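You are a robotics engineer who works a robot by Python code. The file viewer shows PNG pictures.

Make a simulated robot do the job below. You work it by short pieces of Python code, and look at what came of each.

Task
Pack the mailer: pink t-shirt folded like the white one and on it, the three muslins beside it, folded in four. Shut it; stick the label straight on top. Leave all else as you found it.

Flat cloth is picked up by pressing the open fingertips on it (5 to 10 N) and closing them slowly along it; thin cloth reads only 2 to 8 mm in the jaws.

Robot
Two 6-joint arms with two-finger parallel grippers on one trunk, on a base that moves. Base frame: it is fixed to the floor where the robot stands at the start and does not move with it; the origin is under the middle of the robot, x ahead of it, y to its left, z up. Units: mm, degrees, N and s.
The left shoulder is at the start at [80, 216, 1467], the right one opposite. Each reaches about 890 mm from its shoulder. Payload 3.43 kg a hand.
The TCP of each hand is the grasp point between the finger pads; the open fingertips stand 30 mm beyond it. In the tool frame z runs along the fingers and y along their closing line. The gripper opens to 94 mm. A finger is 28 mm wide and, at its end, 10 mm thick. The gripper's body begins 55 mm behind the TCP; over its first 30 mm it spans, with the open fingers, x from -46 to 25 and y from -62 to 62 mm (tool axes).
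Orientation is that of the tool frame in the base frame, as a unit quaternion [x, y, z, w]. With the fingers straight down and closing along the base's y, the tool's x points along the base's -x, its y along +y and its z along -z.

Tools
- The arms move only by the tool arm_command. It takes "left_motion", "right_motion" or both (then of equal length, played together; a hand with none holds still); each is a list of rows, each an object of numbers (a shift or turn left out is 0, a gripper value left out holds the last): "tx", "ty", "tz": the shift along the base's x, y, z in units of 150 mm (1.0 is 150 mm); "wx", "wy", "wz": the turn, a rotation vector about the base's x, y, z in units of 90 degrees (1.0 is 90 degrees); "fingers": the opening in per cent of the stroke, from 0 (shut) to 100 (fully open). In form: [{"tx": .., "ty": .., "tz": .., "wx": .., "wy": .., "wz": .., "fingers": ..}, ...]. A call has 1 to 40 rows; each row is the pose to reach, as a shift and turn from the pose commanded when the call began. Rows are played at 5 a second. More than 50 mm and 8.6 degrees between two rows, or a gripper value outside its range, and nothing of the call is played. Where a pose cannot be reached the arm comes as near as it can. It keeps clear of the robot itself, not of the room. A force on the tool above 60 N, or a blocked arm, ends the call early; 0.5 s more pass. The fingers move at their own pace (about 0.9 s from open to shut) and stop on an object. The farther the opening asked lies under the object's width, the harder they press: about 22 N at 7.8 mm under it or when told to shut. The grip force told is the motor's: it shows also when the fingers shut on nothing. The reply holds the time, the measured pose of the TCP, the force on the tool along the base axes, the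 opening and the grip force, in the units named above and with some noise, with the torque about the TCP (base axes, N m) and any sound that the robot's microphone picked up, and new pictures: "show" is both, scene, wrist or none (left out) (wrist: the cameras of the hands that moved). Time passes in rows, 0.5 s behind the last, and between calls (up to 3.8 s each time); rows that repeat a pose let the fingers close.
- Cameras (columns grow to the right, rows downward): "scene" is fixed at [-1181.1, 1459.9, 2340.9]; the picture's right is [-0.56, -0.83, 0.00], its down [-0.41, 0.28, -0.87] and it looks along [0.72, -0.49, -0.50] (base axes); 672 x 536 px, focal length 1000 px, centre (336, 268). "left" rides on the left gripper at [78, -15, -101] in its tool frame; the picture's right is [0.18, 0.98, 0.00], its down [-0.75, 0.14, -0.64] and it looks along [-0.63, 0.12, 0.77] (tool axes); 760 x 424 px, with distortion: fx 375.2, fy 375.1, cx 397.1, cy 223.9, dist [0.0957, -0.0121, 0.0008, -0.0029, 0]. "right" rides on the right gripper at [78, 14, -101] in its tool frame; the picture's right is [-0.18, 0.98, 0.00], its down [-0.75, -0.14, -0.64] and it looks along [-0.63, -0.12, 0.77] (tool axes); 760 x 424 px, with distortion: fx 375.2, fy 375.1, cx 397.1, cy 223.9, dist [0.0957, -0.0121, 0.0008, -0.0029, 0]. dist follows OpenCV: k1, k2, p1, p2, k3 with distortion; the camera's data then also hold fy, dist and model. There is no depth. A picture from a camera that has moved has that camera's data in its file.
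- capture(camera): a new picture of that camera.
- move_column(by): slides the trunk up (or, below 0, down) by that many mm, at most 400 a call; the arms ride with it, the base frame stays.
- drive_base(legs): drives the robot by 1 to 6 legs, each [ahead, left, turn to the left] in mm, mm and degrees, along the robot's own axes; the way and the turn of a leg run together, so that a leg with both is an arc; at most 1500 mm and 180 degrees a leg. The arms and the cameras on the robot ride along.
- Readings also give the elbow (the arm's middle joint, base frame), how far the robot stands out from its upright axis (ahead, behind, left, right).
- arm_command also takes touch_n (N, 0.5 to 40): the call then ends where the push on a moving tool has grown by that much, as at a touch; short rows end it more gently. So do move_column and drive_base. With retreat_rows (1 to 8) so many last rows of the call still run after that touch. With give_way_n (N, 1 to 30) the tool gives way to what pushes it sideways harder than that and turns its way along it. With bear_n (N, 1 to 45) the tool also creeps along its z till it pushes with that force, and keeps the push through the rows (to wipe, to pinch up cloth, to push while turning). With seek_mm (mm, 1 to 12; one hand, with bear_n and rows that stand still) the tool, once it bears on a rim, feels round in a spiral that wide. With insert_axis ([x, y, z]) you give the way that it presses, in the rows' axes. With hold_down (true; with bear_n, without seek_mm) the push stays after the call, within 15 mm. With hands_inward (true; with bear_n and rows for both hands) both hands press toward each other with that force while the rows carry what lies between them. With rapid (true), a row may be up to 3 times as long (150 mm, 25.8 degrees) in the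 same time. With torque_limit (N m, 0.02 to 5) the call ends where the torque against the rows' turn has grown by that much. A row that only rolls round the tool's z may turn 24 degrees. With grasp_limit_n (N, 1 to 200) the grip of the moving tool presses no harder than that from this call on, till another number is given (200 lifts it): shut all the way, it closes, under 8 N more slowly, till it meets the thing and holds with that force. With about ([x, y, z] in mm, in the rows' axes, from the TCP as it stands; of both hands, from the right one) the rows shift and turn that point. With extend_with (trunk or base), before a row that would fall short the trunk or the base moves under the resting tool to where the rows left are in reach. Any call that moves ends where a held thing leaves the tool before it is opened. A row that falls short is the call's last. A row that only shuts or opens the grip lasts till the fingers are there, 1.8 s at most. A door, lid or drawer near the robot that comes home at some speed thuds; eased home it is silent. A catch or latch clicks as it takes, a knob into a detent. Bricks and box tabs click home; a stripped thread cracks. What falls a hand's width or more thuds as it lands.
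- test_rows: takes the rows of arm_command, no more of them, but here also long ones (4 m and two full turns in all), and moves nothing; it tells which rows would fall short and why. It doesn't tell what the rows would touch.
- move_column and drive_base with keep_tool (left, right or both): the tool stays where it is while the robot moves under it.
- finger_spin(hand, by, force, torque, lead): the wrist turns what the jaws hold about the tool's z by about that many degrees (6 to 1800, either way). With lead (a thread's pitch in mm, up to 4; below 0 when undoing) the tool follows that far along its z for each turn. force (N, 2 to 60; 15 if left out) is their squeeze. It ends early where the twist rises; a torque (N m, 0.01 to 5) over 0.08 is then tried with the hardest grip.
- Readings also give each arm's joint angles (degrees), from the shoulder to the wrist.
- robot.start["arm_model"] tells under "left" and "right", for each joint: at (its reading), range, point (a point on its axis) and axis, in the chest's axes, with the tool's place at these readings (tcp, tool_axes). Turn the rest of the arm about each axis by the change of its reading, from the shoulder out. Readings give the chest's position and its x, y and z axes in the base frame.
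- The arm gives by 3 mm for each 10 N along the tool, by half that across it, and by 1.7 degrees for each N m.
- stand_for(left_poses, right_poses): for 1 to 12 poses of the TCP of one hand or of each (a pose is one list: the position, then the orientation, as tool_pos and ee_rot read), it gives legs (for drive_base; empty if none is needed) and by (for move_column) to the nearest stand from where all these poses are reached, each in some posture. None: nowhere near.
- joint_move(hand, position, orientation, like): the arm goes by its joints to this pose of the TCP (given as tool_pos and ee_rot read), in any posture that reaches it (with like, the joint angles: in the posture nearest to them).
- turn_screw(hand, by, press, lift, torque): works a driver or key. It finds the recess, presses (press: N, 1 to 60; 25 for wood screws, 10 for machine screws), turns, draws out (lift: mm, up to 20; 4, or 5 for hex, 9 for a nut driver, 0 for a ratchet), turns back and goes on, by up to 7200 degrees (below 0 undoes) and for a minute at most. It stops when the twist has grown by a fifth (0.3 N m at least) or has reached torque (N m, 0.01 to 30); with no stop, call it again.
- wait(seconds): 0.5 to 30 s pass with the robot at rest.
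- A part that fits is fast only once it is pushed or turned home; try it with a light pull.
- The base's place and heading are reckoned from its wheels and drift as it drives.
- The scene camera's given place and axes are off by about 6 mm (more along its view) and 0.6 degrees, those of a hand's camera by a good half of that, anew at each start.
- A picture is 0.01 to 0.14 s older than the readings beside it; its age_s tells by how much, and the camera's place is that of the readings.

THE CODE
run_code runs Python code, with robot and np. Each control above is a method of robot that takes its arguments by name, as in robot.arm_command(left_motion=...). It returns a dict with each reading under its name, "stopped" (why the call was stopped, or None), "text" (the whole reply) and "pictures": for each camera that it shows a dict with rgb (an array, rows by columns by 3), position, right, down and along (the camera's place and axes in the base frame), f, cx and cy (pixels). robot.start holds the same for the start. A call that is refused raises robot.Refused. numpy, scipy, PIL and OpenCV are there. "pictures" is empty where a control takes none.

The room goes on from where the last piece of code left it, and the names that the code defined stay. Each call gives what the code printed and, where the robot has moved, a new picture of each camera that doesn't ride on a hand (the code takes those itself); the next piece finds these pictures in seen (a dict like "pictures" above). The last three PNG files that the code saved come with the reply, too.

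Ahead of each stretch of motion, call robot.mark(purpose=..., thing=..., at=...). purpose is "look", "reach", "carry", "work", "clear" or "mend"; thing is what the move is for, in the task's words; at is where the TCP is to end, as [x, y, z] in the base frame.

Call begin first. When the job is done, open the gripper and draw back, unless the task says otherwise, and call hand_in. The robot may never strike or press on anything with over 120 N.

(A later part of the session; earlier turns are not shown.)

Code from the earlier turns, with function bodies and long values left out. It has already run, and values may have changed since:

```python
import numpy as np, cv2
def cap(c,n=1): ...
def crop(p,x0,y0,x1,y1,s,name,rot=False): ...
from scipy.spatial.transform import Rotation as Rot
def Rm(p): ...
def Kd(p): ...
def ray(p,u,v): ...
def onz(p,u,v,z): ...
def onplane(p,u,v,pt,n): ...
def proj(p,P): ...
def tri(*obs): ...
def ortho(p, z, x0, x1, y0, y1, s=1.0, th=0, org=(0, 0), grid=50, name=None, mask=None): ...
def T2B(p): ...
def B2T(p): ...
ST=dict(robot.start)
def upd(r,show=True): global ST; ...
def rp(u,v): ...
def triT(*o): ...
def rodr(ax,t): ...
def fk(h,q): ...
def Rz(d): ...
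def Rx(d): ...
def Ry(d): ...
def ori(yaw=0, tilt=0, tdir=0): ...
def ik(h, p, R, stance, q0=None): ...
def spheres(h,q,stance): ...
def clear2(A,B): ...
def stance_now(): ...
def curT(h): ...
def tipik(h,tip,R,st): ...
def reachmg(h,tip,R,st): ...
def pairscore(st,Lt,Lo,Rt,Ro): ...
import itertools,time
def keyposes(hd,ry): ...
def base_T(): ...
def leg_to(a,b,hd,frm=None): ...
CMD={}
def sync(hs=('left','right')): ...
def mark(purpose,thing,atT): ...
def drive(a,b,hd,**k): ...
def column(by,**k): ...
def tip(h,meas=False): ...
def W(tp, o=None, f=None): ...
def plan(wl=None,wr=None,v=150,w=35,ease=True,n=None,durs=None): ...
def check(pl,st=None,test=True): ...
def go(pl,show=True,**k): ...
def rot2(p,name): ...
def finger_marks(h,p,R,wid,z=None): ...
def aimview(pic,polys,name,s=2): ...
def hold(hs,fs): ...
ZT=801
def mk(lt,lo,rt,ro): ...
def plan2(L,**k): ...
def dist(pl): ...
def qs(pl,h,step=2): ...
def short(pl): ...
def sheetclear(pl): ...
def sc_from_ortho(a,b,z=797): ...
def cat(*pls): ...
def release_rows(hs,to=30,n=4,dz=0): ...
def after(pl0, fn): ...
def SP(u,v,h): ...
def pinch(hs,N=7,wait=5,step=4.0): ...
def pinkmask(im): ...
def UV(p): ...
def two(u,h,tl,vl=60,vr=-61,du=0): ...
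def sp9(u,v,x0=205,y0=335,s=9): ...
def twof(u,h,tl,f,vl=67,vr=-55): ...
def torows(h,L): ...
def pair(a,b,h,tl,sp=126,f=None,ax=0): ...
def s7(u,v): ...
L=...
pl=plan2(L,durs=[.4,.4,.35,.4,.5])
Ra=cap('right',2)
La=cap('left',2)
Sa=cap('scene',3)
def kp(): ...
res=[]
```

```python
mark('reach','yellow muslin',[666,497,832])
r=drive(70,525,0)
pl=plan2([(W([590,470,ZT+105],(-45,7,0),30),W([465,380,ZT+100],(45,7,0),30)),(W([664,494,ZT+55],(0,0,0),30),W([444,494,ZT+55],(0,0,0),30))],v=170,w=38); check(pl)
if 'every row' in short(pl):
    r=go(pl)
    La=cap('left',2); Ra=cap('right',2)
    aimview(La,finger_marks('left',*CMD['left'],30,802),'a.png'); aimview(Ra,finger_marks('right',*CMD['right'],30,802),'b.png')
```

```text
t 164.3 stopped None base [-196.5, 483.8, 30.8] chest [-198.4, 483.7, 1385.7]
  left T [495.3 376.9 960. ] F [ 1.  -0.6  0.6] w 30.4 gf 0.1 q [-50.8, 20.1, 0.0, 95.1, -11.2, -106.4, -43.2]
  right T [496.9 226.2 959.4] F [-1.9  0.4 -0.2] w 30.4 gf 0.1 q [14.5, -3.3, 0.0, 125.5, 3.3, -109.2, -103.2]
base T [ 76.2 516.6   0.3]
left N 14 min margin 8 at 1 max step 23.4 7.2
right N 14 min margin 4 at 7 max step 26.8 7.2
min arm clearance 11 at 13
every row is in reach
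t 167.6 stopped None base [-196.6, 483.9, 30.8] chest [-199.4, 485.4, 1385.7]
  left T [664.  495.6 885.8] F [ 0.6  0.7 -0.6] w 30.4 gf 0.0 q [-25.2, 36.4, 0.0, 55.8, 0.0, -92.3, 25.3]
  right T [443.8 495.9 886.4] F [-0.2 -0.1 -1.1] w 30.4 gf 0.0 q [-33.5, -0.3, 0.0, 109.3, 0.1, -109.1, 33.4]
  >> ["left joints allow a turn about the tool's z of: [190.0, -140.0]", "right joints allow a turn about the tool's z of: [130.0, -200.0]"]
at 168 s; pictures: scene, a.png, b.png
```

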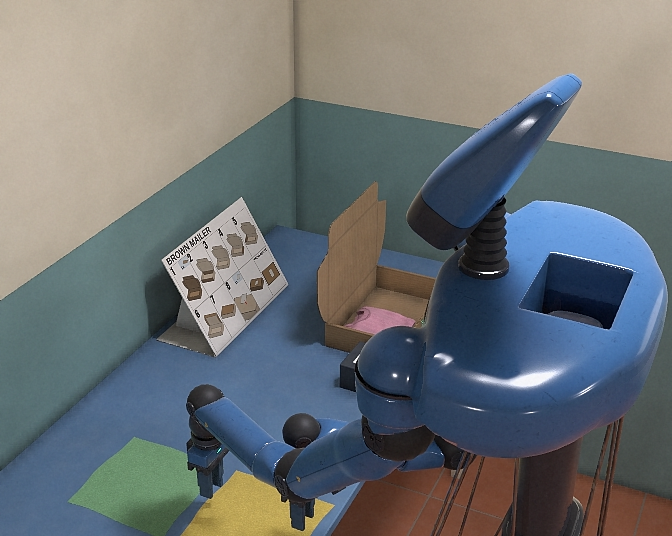

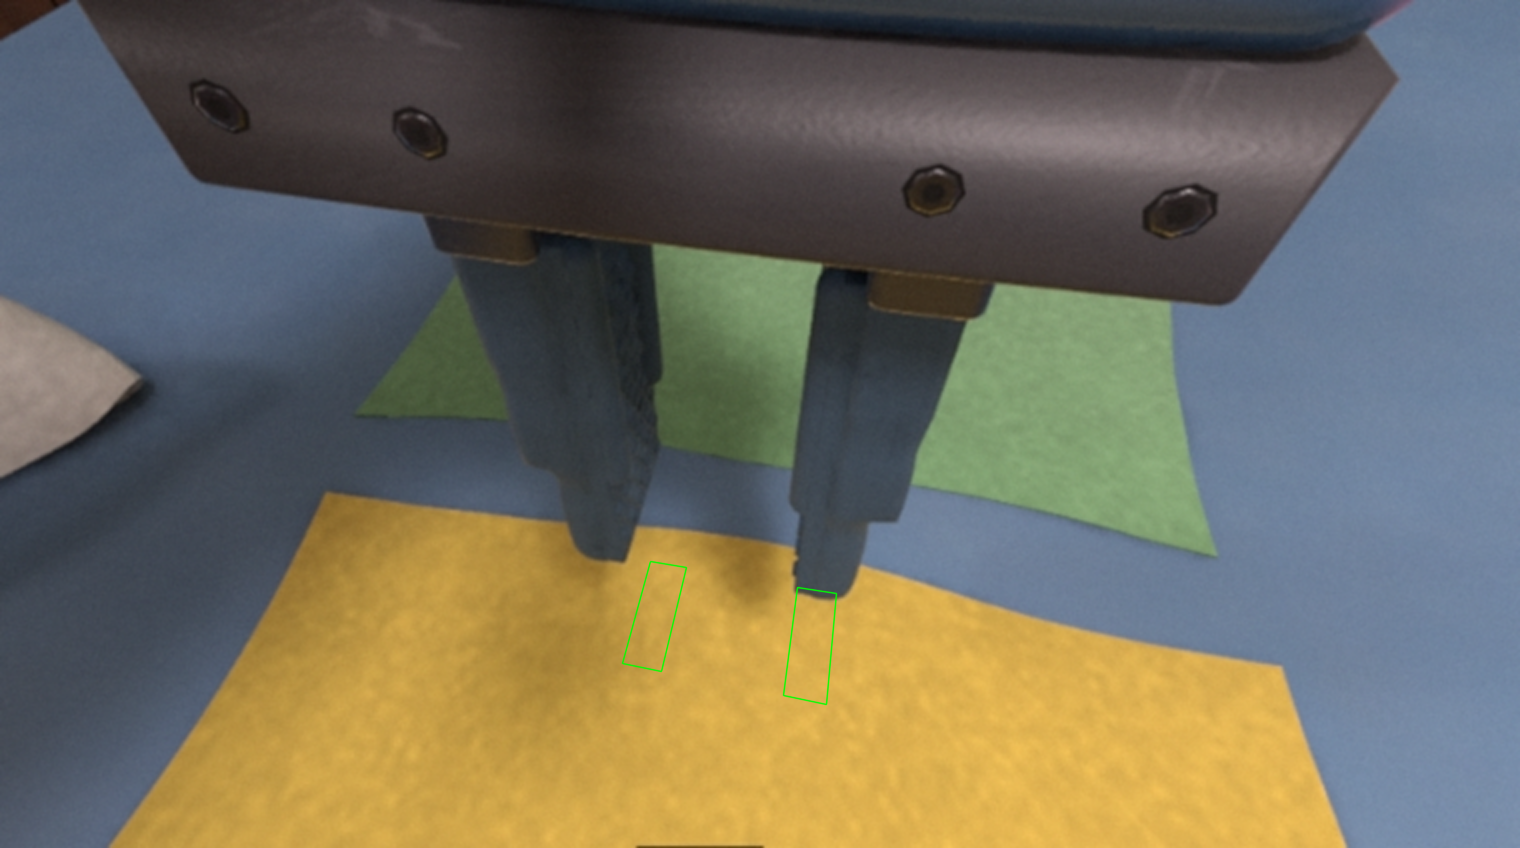

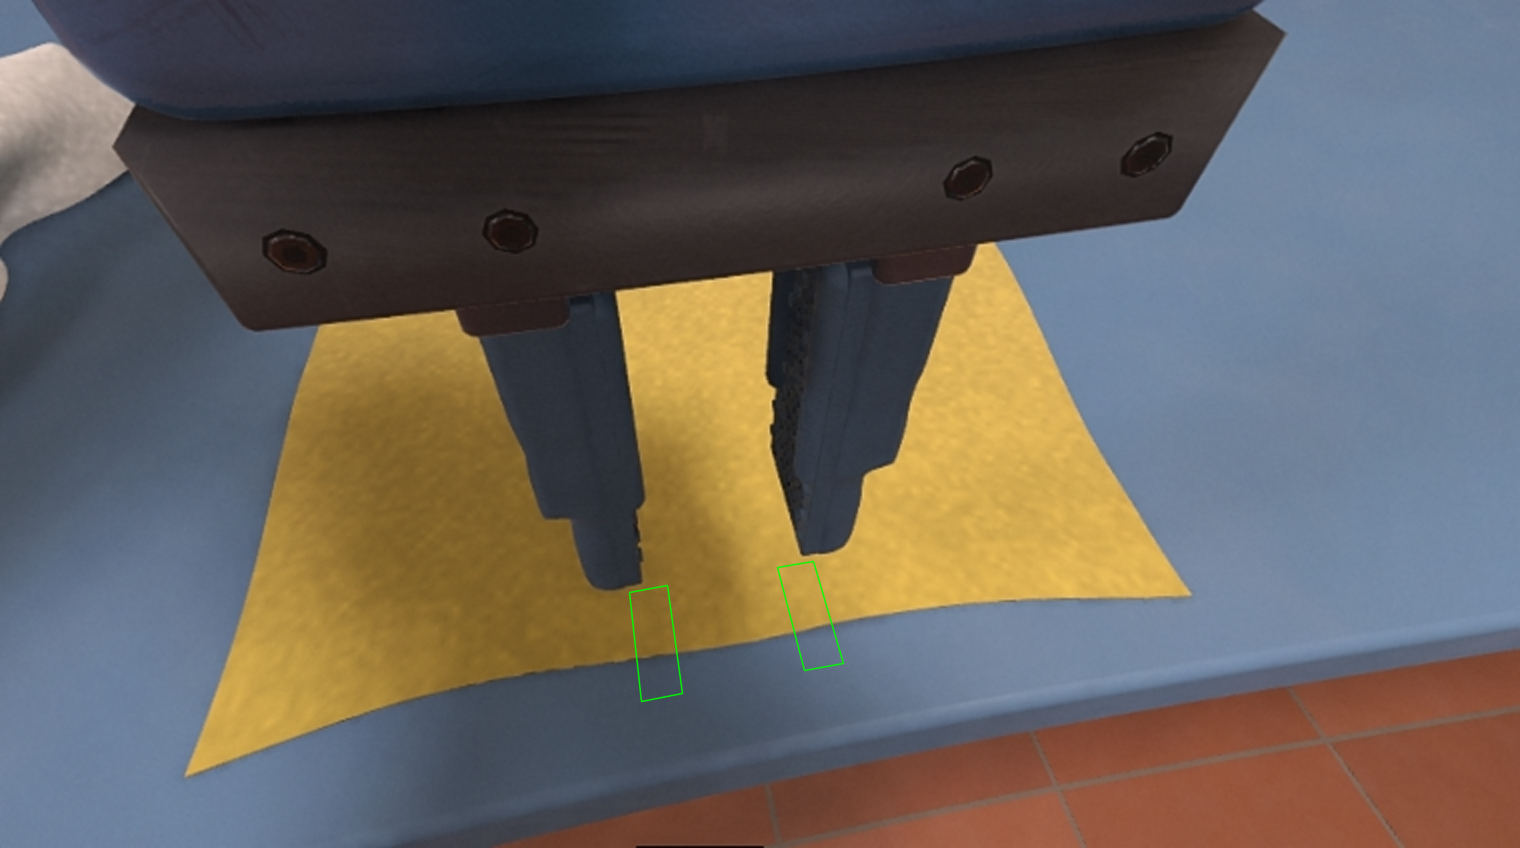

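```python
Y=dict(FL=B2T(onz(La,*rp(327,492),802)),FR=B2T(onz(La,*rp(1282,666),802)),NL=B2T(onz(Ra,*rp(186,776),802)),NR=B2T(onz(Ra,*rp(1192,595),802)))
print(Y, (Y['FL']+Y['FR'])/2,(Y['NL']+Y['NR'])/2)
print('far edge mid',B2T(onz(La,*rp(730,536),802)),'near edge mid',B2T(onz(Ra,*rp(735,643),802)))
print('green NL,NR',B2T(onz(La,*rp(356,414),802)),B2T(onz(La,*rp(1217,556),802)))
print('white',B2T(onz(La,*rp(145,381),808)),B2T(onz(La,*rp(0,476),803)),B2T(onz(Ra,*rp(3,270),803)))
print(tip('left',True),tip('right',True),tip('left'),tip('right'))
```

```text
{'FL': array([683. , 615.1, 802. ]), 'FR': array([681.3, 365.5, 802. ]), 'NL': array([434.5, 617.7, 802. ]), 'NR': array([432.9, 377. , 802. ])} [682.1 490.3 802. ] [433.7 497.3 802. ]
far edge mid [689.5 499.3 802. ] near edge mid [439.7 494.3 802. ]
green NL,NR [710.8 621.3 802. ] [708.8 373.  802. ]
white [707.3 683.5 808. ] [672.4 702.7 803. ] [620.2 718.6 803. ]
[664.  495.6 855.8] [443.7 495.9 856.4] [664. 494. 856.] [444. 494. 856.]
at 168 s; pictures: none, as the robot has not moved
```

```python
for h,pic,obs in[('left',La,[(626,561),(796,591)]),('right',Ra,[(641,582),(802,553)])]:
    p,R=curT(h); w=ST[h+'_grip_width']
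    for sg,o in zip((1,-1),obs):
        X=p+R@np.array([14,sg*w/2,30]); uv=proj(pic,T2B(X))[0]
        print(h,sg,'pred',(759.5-uv[0])*2,(423.5-uv[1])*2,'obs',o,'obs in tool',R.T@(B2T(onz(pic,*rp(*o),X[2]))-p))
crop(La,330,90,470,220,8,'a.png',rot=True); crop(Ra,320,90,480,220,8,'b.png',rot=True)
```

```text
left 1 pred 634.0391504919517 565.1978602331761 obs (626, 561) obs in tool [13.4 17.  30. ]
left -1 pred 792.3704615534981 593.0352848663762 obs (796, 591) obs in tool [ 13.5 -15.8  30. ]
right 1 pred 659.4466582802173 594.6484949770218 obs (641, 582) obs in tool [10.9 18.3 30. ]
right -1 pred 817.9219245310069 567.5640354749754 obs (802, 553) obs in tool [ 10.5 -13.   30. ]
at 168 s; pictures: a.png, b.png
```

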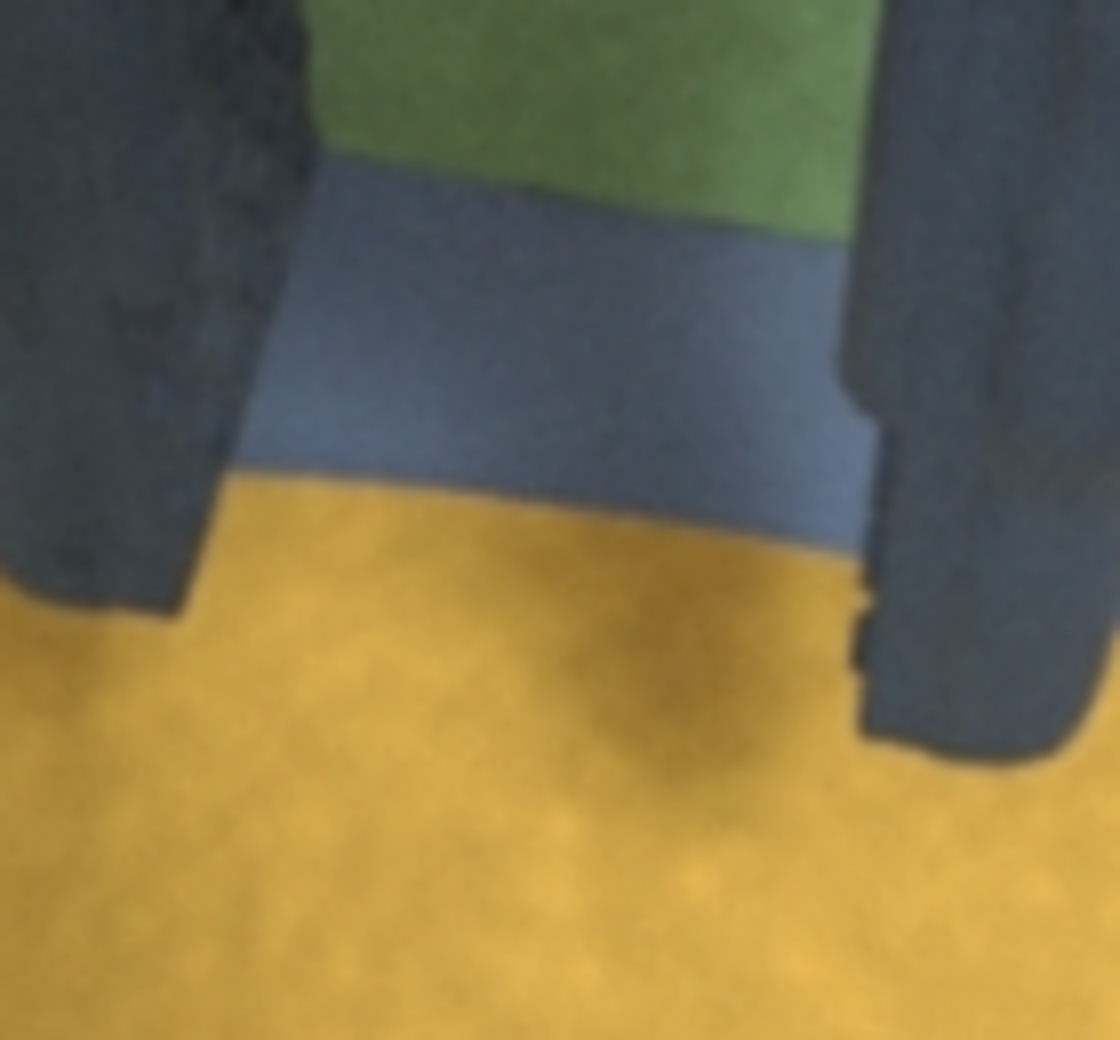

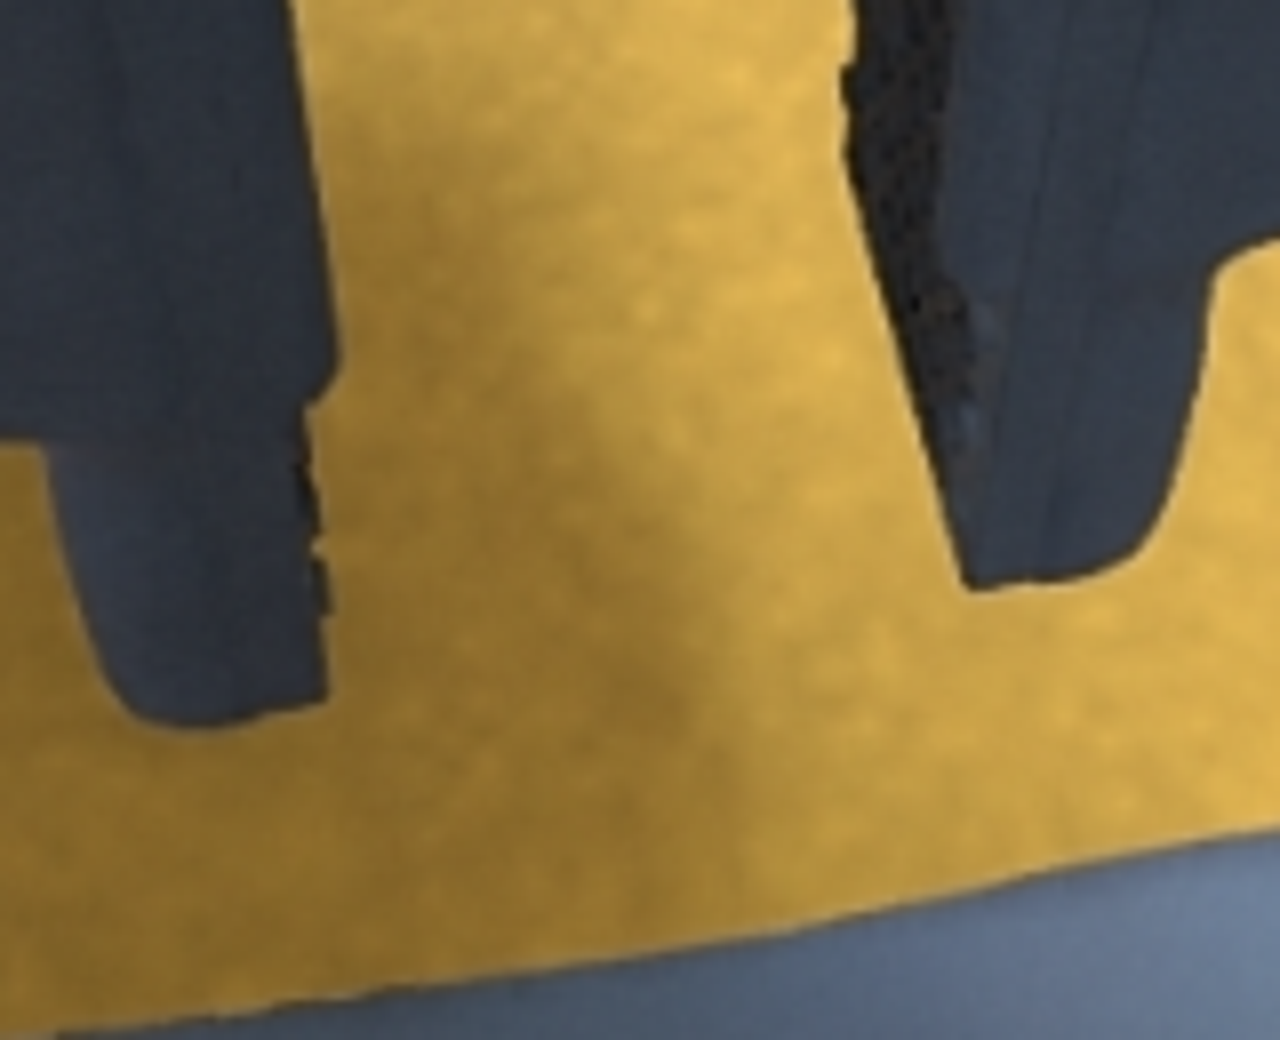

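```python
CAMFIX={'left':np.array([.5,-.6,0]),'right':np.array([3.3,-2.7,0])}
_cap=cap
def cap(c,n=1):
    p=_cap(c,n)
    if c in CAMFIX: p['position']=p['position']+Rot.from_quat(ST[c+'_ee_rot']).as_matrix()@CAMFIX[c]
    return p
def resync_err(h): return tip(h,True)-tip(h)
el,er=resync_err('left'),resync_err('right'); el[2]=er[2]=0
pl=plan2([mk(np.array([676,490,ZT+6])-el,(-1,0,0),np.array([449,494.5,ZT+6])-er,(-1,0,0))],v=100); check(pl)
go(pl,show=False)
r=pinch(['left','right'],N=6,wait=4)
La=cap('left',2); Ra=cap('right',2); rot2(La,'a.png'); rot2(Ra,'b.png')
```

```text
left N 5 min margin 23 at 4 max step 14.4 0.3
right N 5 min margin 7 at 0 max step 14.0 0.3
min arm clearance 12 at 0
every row is in reach
  >> ["left joints allow a turn about the tool's z of: [190.0, -140.0]", "right joints allow a turn about the tool's z of: [130.0, -200.0]"]
t 176.9 stopped None base [-196.6, 483.9, 30.8] chest [-200.8, 484.8, 1385.7]
  left T [676.3 490.  832. ] F [-1.3 -0.5  6.6] w 0.0 gf 3.7 q [-25.1, 44.2, 0.0, 31.3, 0.2, -75.5, 24.2]
  right T [448.9 494.7 831.6] F [ 0.5 -1.2  6.1] w 1.8 gf 9.2 q [-33.0, -1.0, 0.0, 100.1, -0.3, -98.8, 33.8]
  >> ["left joints allow a turn about the tool's z of: [190.0, -140.0]", "right joints allow a turn about the tool's z of: [130.0, -200.0]"]
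at 177 s; pictures: scene, a.png, b.png
```

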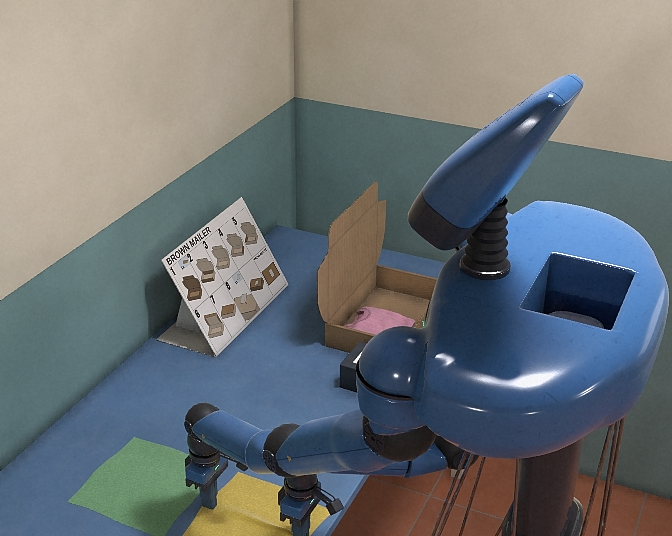

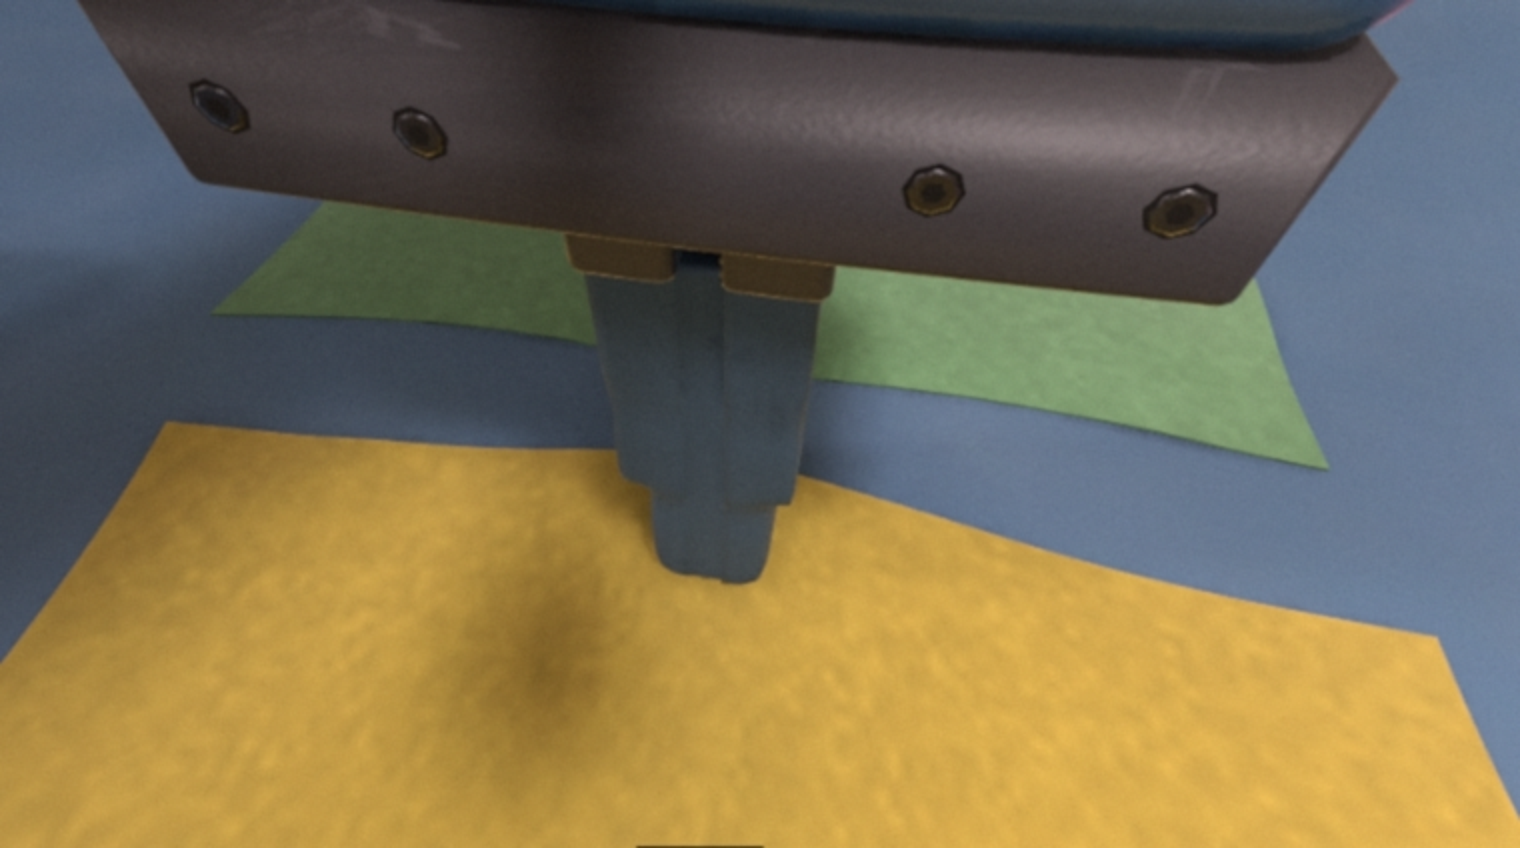

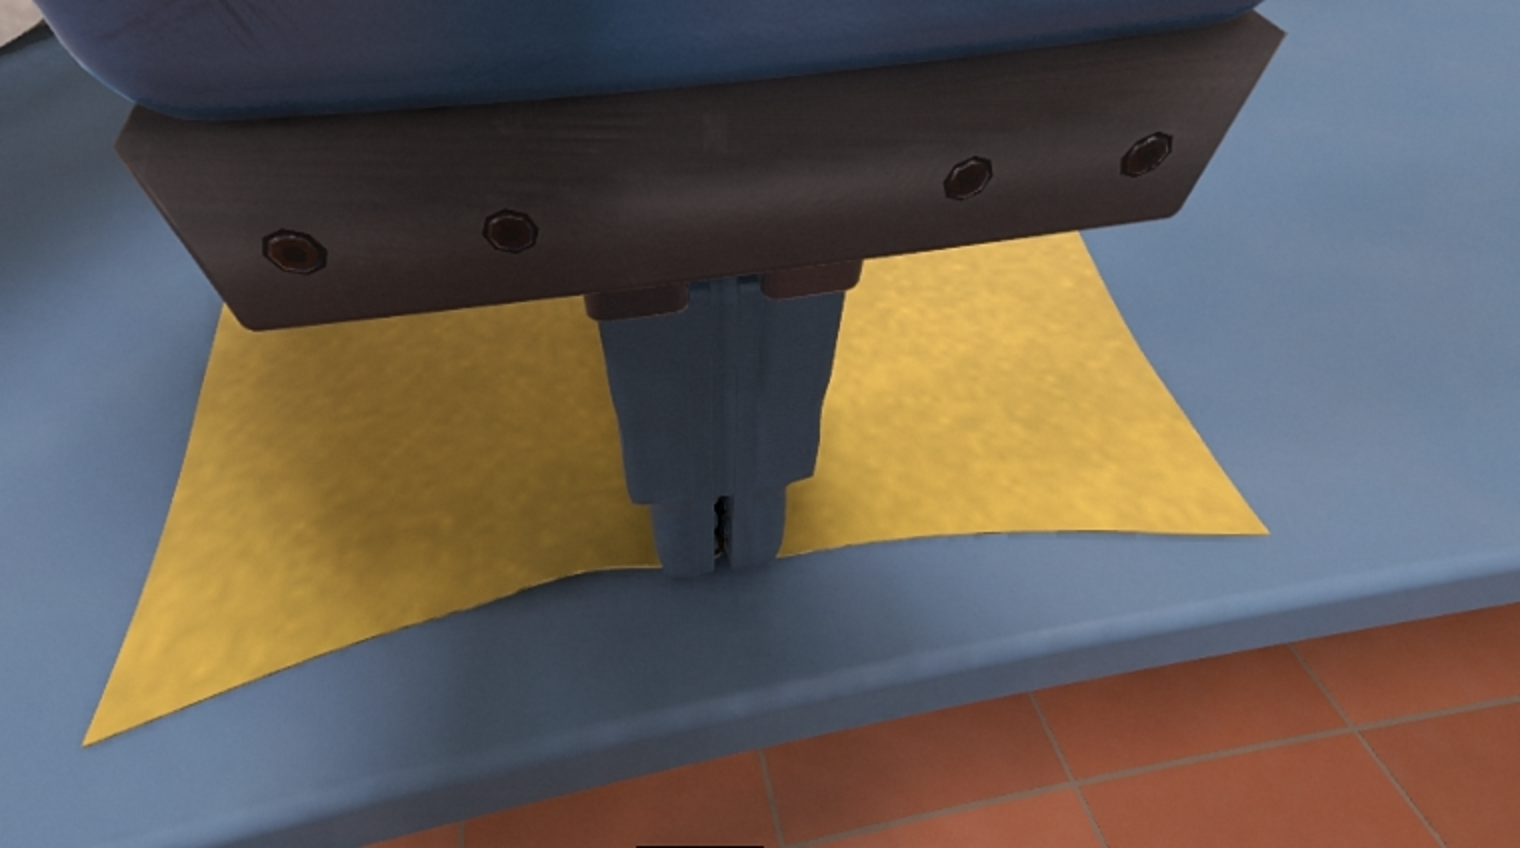

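```python
fl,fr=B2T(onz(La,*rp(166,422),802)),B2T(onz(La,*rp(1438,637),802)); print(fl,fr,(fl+fr)/2)
nl,nr=B2T(onz(Ra,*rp(82,745),802)),B2T(onz(Ra,*rp(1270,533),802)); print(nl,nr,(nl+nr)/2)
print(Rot.from_matrix(curT('left')[1]@ori(-1).T).as_rotvec(degrees=True))
m=(fl+fr)/2
mark('mend','yellow muslin',[675,m[1],832])
pl=plan([W([676,490,ZT+6],(-1,0,0),0),W([675,m[1],ZT+7],(-1,0,0),38),W([675,m[1],ZT+4],(-1,0,0),38)],None,durs=[.2,.5,.2],ease=False)
go(pl,show=False)
r=pinch(['left'],N=9,wait=5,step=3.0)
La=cap('left',2); rot2(La,'a.png')
```

```text
[678.7 610.5 802. ] [674.8 366.7 802. ] [676.8 488.6 802. ]
[426.2 598.7 802. ] [422.9 392.  802. ] [424.6 495.4 802. ]
[-0.2  0.1  0.2]
  >> ["left joints allow a turn about the tool's z of: [190.0, -140.0]"]
t 182.9 stopped None base [-196.6, 483.9, 30.8] chest [-201.2, 484.7, 1385.7]
  left T [675.1 487.5 832. ] F [1.9 0.2 8.3] w 2.1 gf 15.8 q [-25.6, 43.8, 0.0, 32.1, -0.3, -75.5, 24.3]
  right T [448.7 494.7 831.6] F [-1.2  0.5  6. ] w 1.8 gf 8.6 q [-32.8, -0.9, 0.0, 100.0, -0.1, -98.8, 33.7]
  >> ["left joints allow a turn about the tool's z of: [190.0, -140.0]"]
at 183 s; pictures: scene, a.png
```

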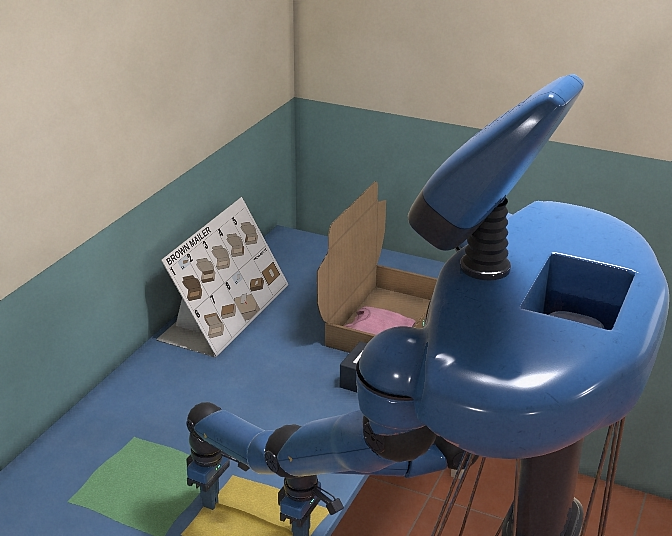

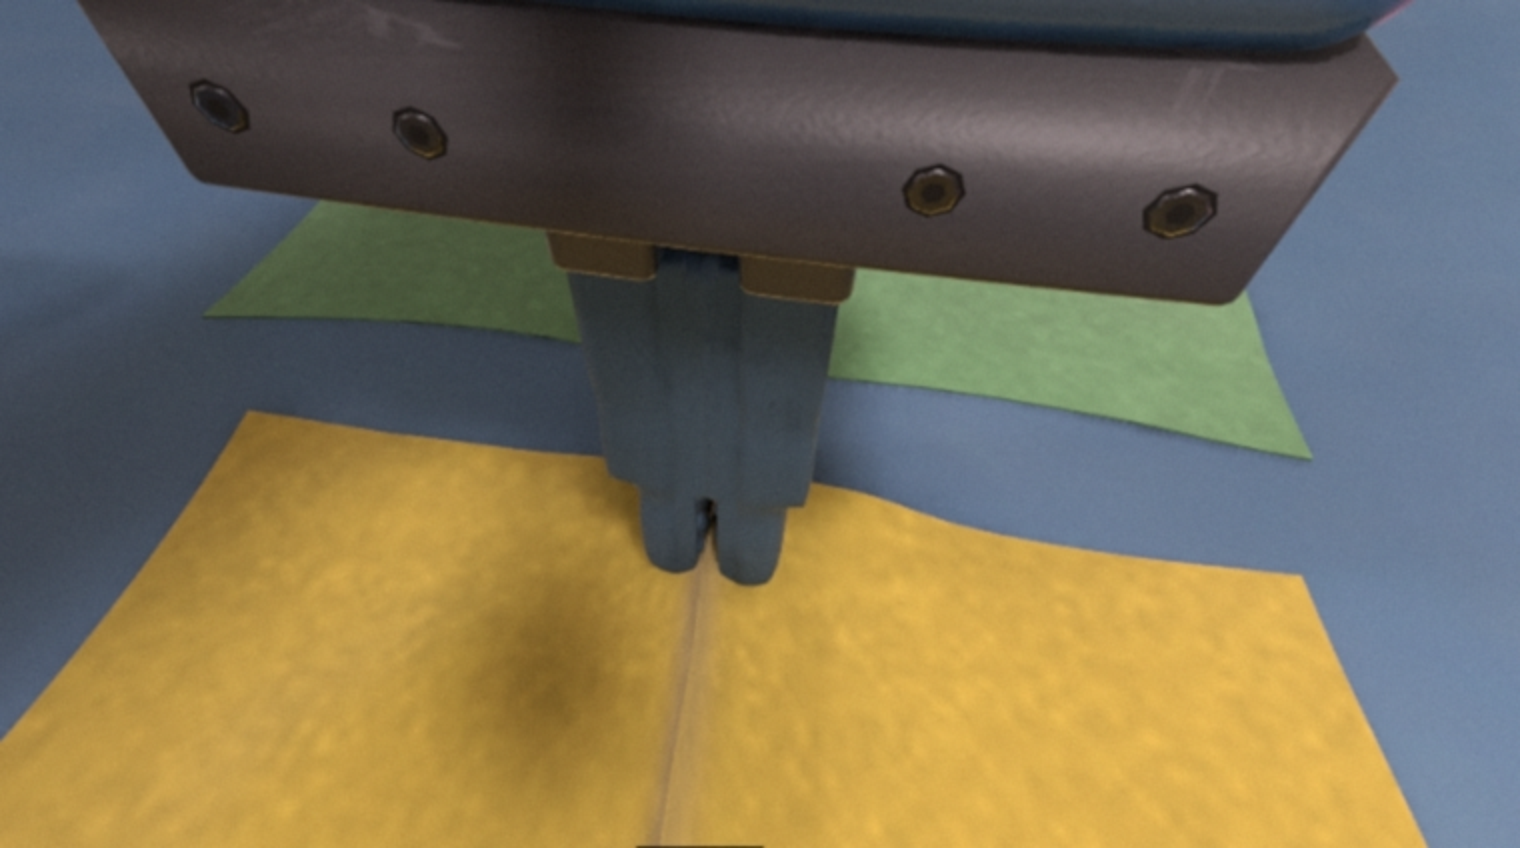

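```python
fl,fr=B2T(onz(La,*rp(248,410),802)),B2T(onz(La,*rp(1302,576),802)); print(fl,fr,(fl+fr)/2,tip('left'))
def nf(b,h,tl,tr,f=None,a=449,sp=226,tdl=90): return W([a+sp,b,ZT+h],(0,tl,tdl),f),W([a,b,ZT+h],(0,tr,85),f)
L=[nf(500,35,0,5),nf(545,95,0,24),nf(600,124,0,42),nf(612,114,0,45),nf(590,96,2,44),nf(535,55,4,42),nf(490,20,3,38),nf(480,9,3,35)]
pl=plan2(L,v=110,w=30); check(pl)
```

```text
[684.8 594.4 802. ] [680.4 382.4 802. ] [682.6 488.4 802. ] [675.4 487.6 802. ]
left N 19 min margin 8 at 8 max step 22.2 1.3
right N 19 min margin 13 at 2 max step 21.5 5.6
min arm clearance 32 at 0
every row is in reach
at 183 s; pictures: scene
```

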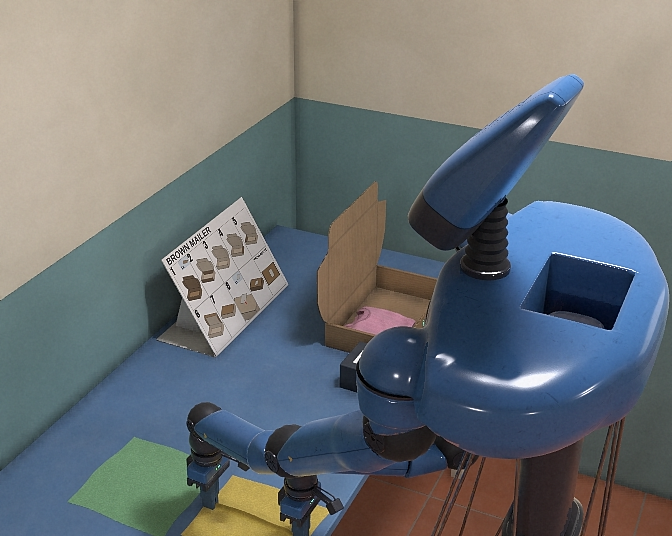

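```python
L=[nf(497,38,0,5),nf(540,100,0,24),nf(612,122,0,44)]
pl=plan2(L,v=110,w=30)
mark('work','yellow muslin',[675,480,840])
r=go(pl)
La=cap('left',2); Ra=cap('right',2); rot2(La,'a.png'); rot2(Ra,'b.png'); Sa=cap('scene',2); crop(Sa,120,420,340,536,6,'c.png')
```

```text
t 185.6 stopped None base [-196.6, 483.9, 30.8] chest [-199.4, 485.5, 1385.7]
  left T [674.  613.2 947.5] F [ 1.7 -0.5 -0.3] w 2.1 gf 15.3 q [-13.3, 31.4, 0.0, 75.6, -0.1, -107.2, 13.2]
  right T [447.7 590.2 941.4] F [ 1.4 -1.  -2.8] w 1.8 gf 8.6 q [-27.0, -5.1, 0.0, 113.9, 36.8, -83.7, 31.1]
  >> ["left joints allow a turn about the tool's z of: [180.0, -150.0]", "right joints allow a turn about the tool's z of: [140.0, -200.0]"]
at 186 s; pictures: scene, a.png, b.png, c.png
```

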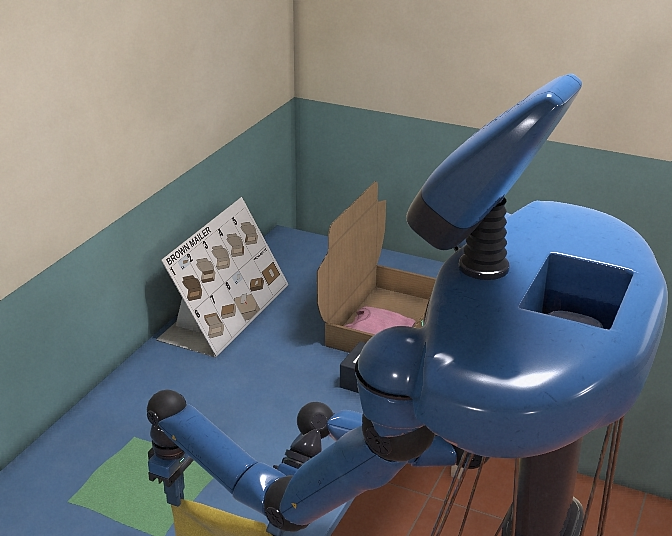

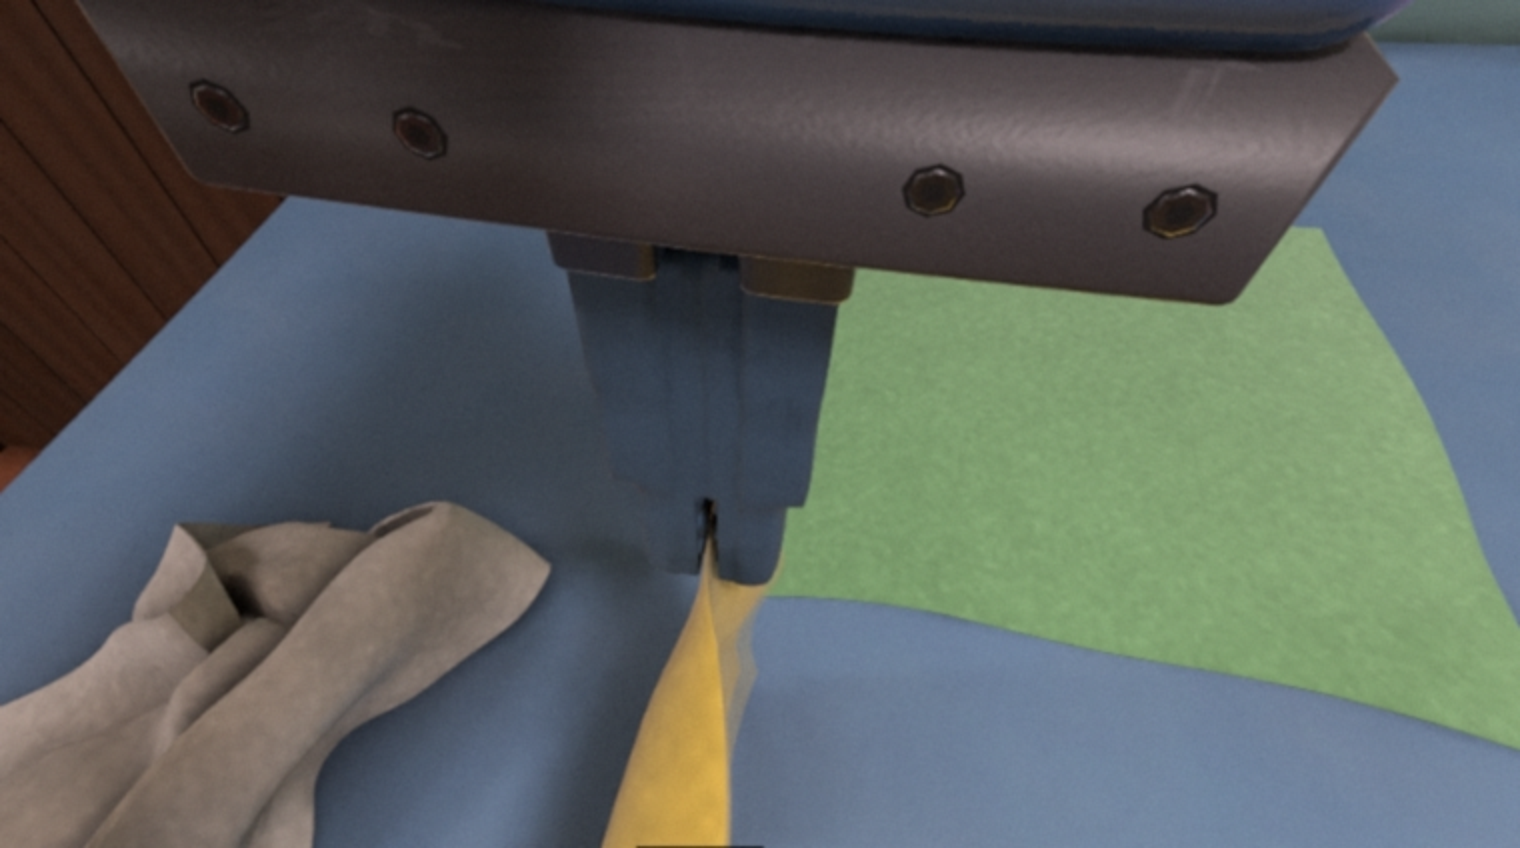

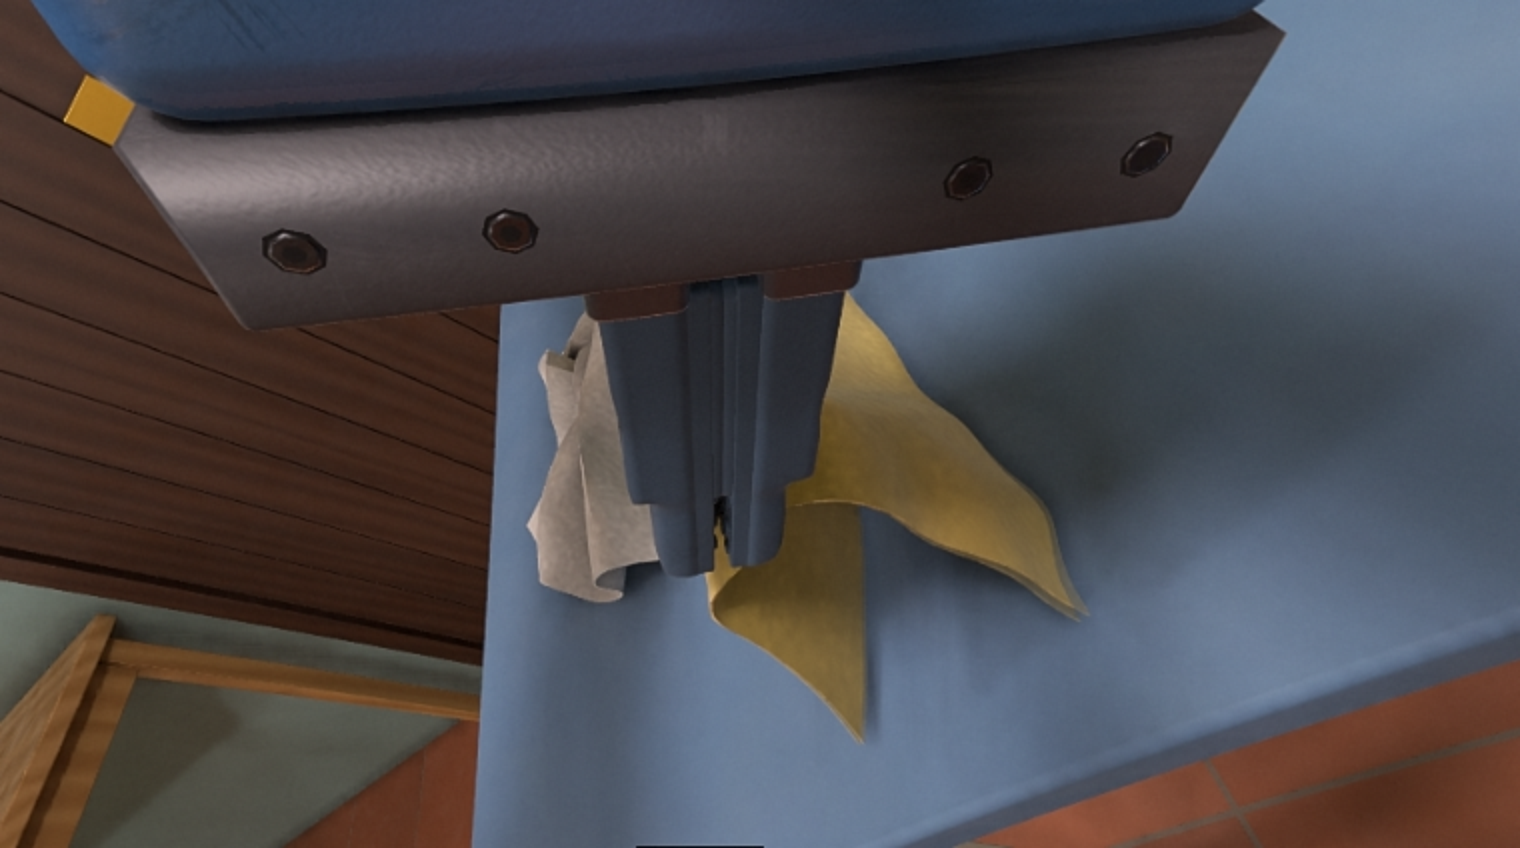

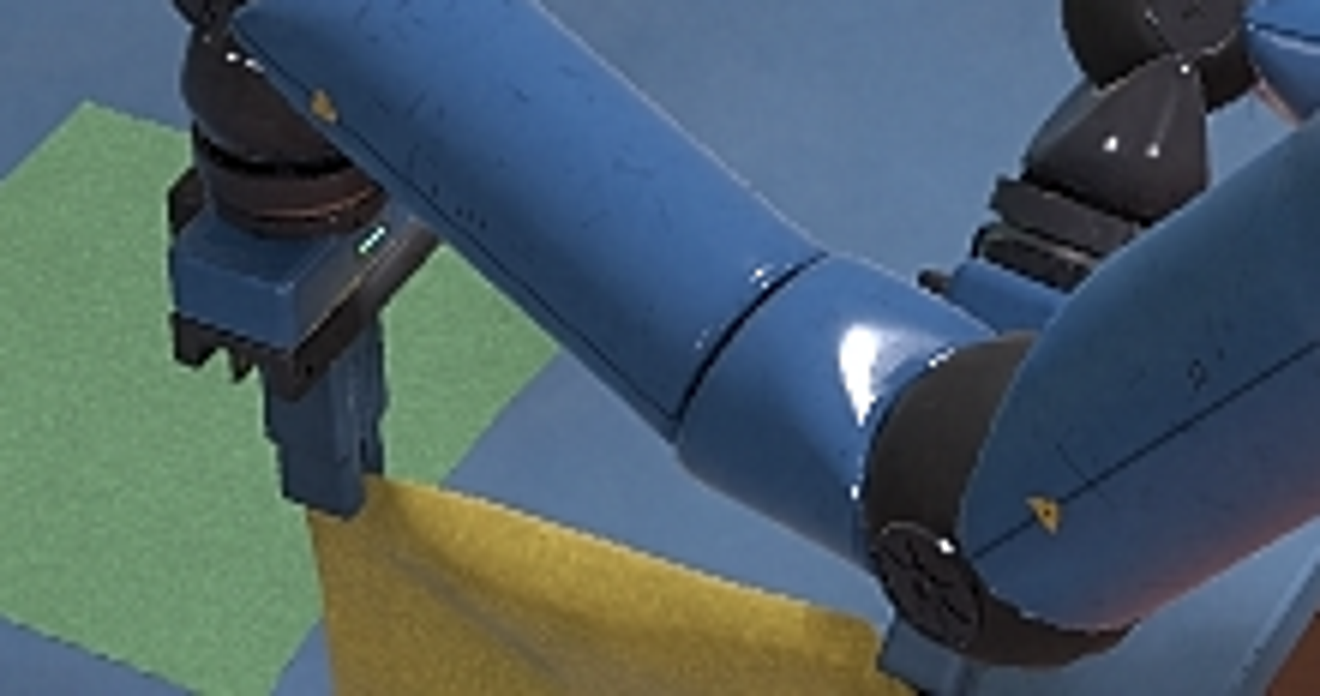

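```python
La=cap('left',1); Ra=cap('right',1); rot2(La,'a.png'); rot2(Ra,'b.png'); L_w=La
print(tip('left',True),tip('right',True))
for uv in[(862,741),(1083,616)]:
    print([B2T(onplane(Ra,*rp(*uv),T2B([a,0,0]),T2B([1,0,0]))) for a in(425,435,445)])
```

```text
[673.8 613.2 917.5] [449.2 611.  919.8]
[array([425. , 640.9, 839.2]), array([435. , 658.4, 811. ]), array([445. , 676. , 782.8])]
[array([425. , 573.1, 851.7]), array([435. , 579.9, 825.5]), array([445. , 586.7, 799.2])]
at 186 s; pictures: a.png, b.png
```

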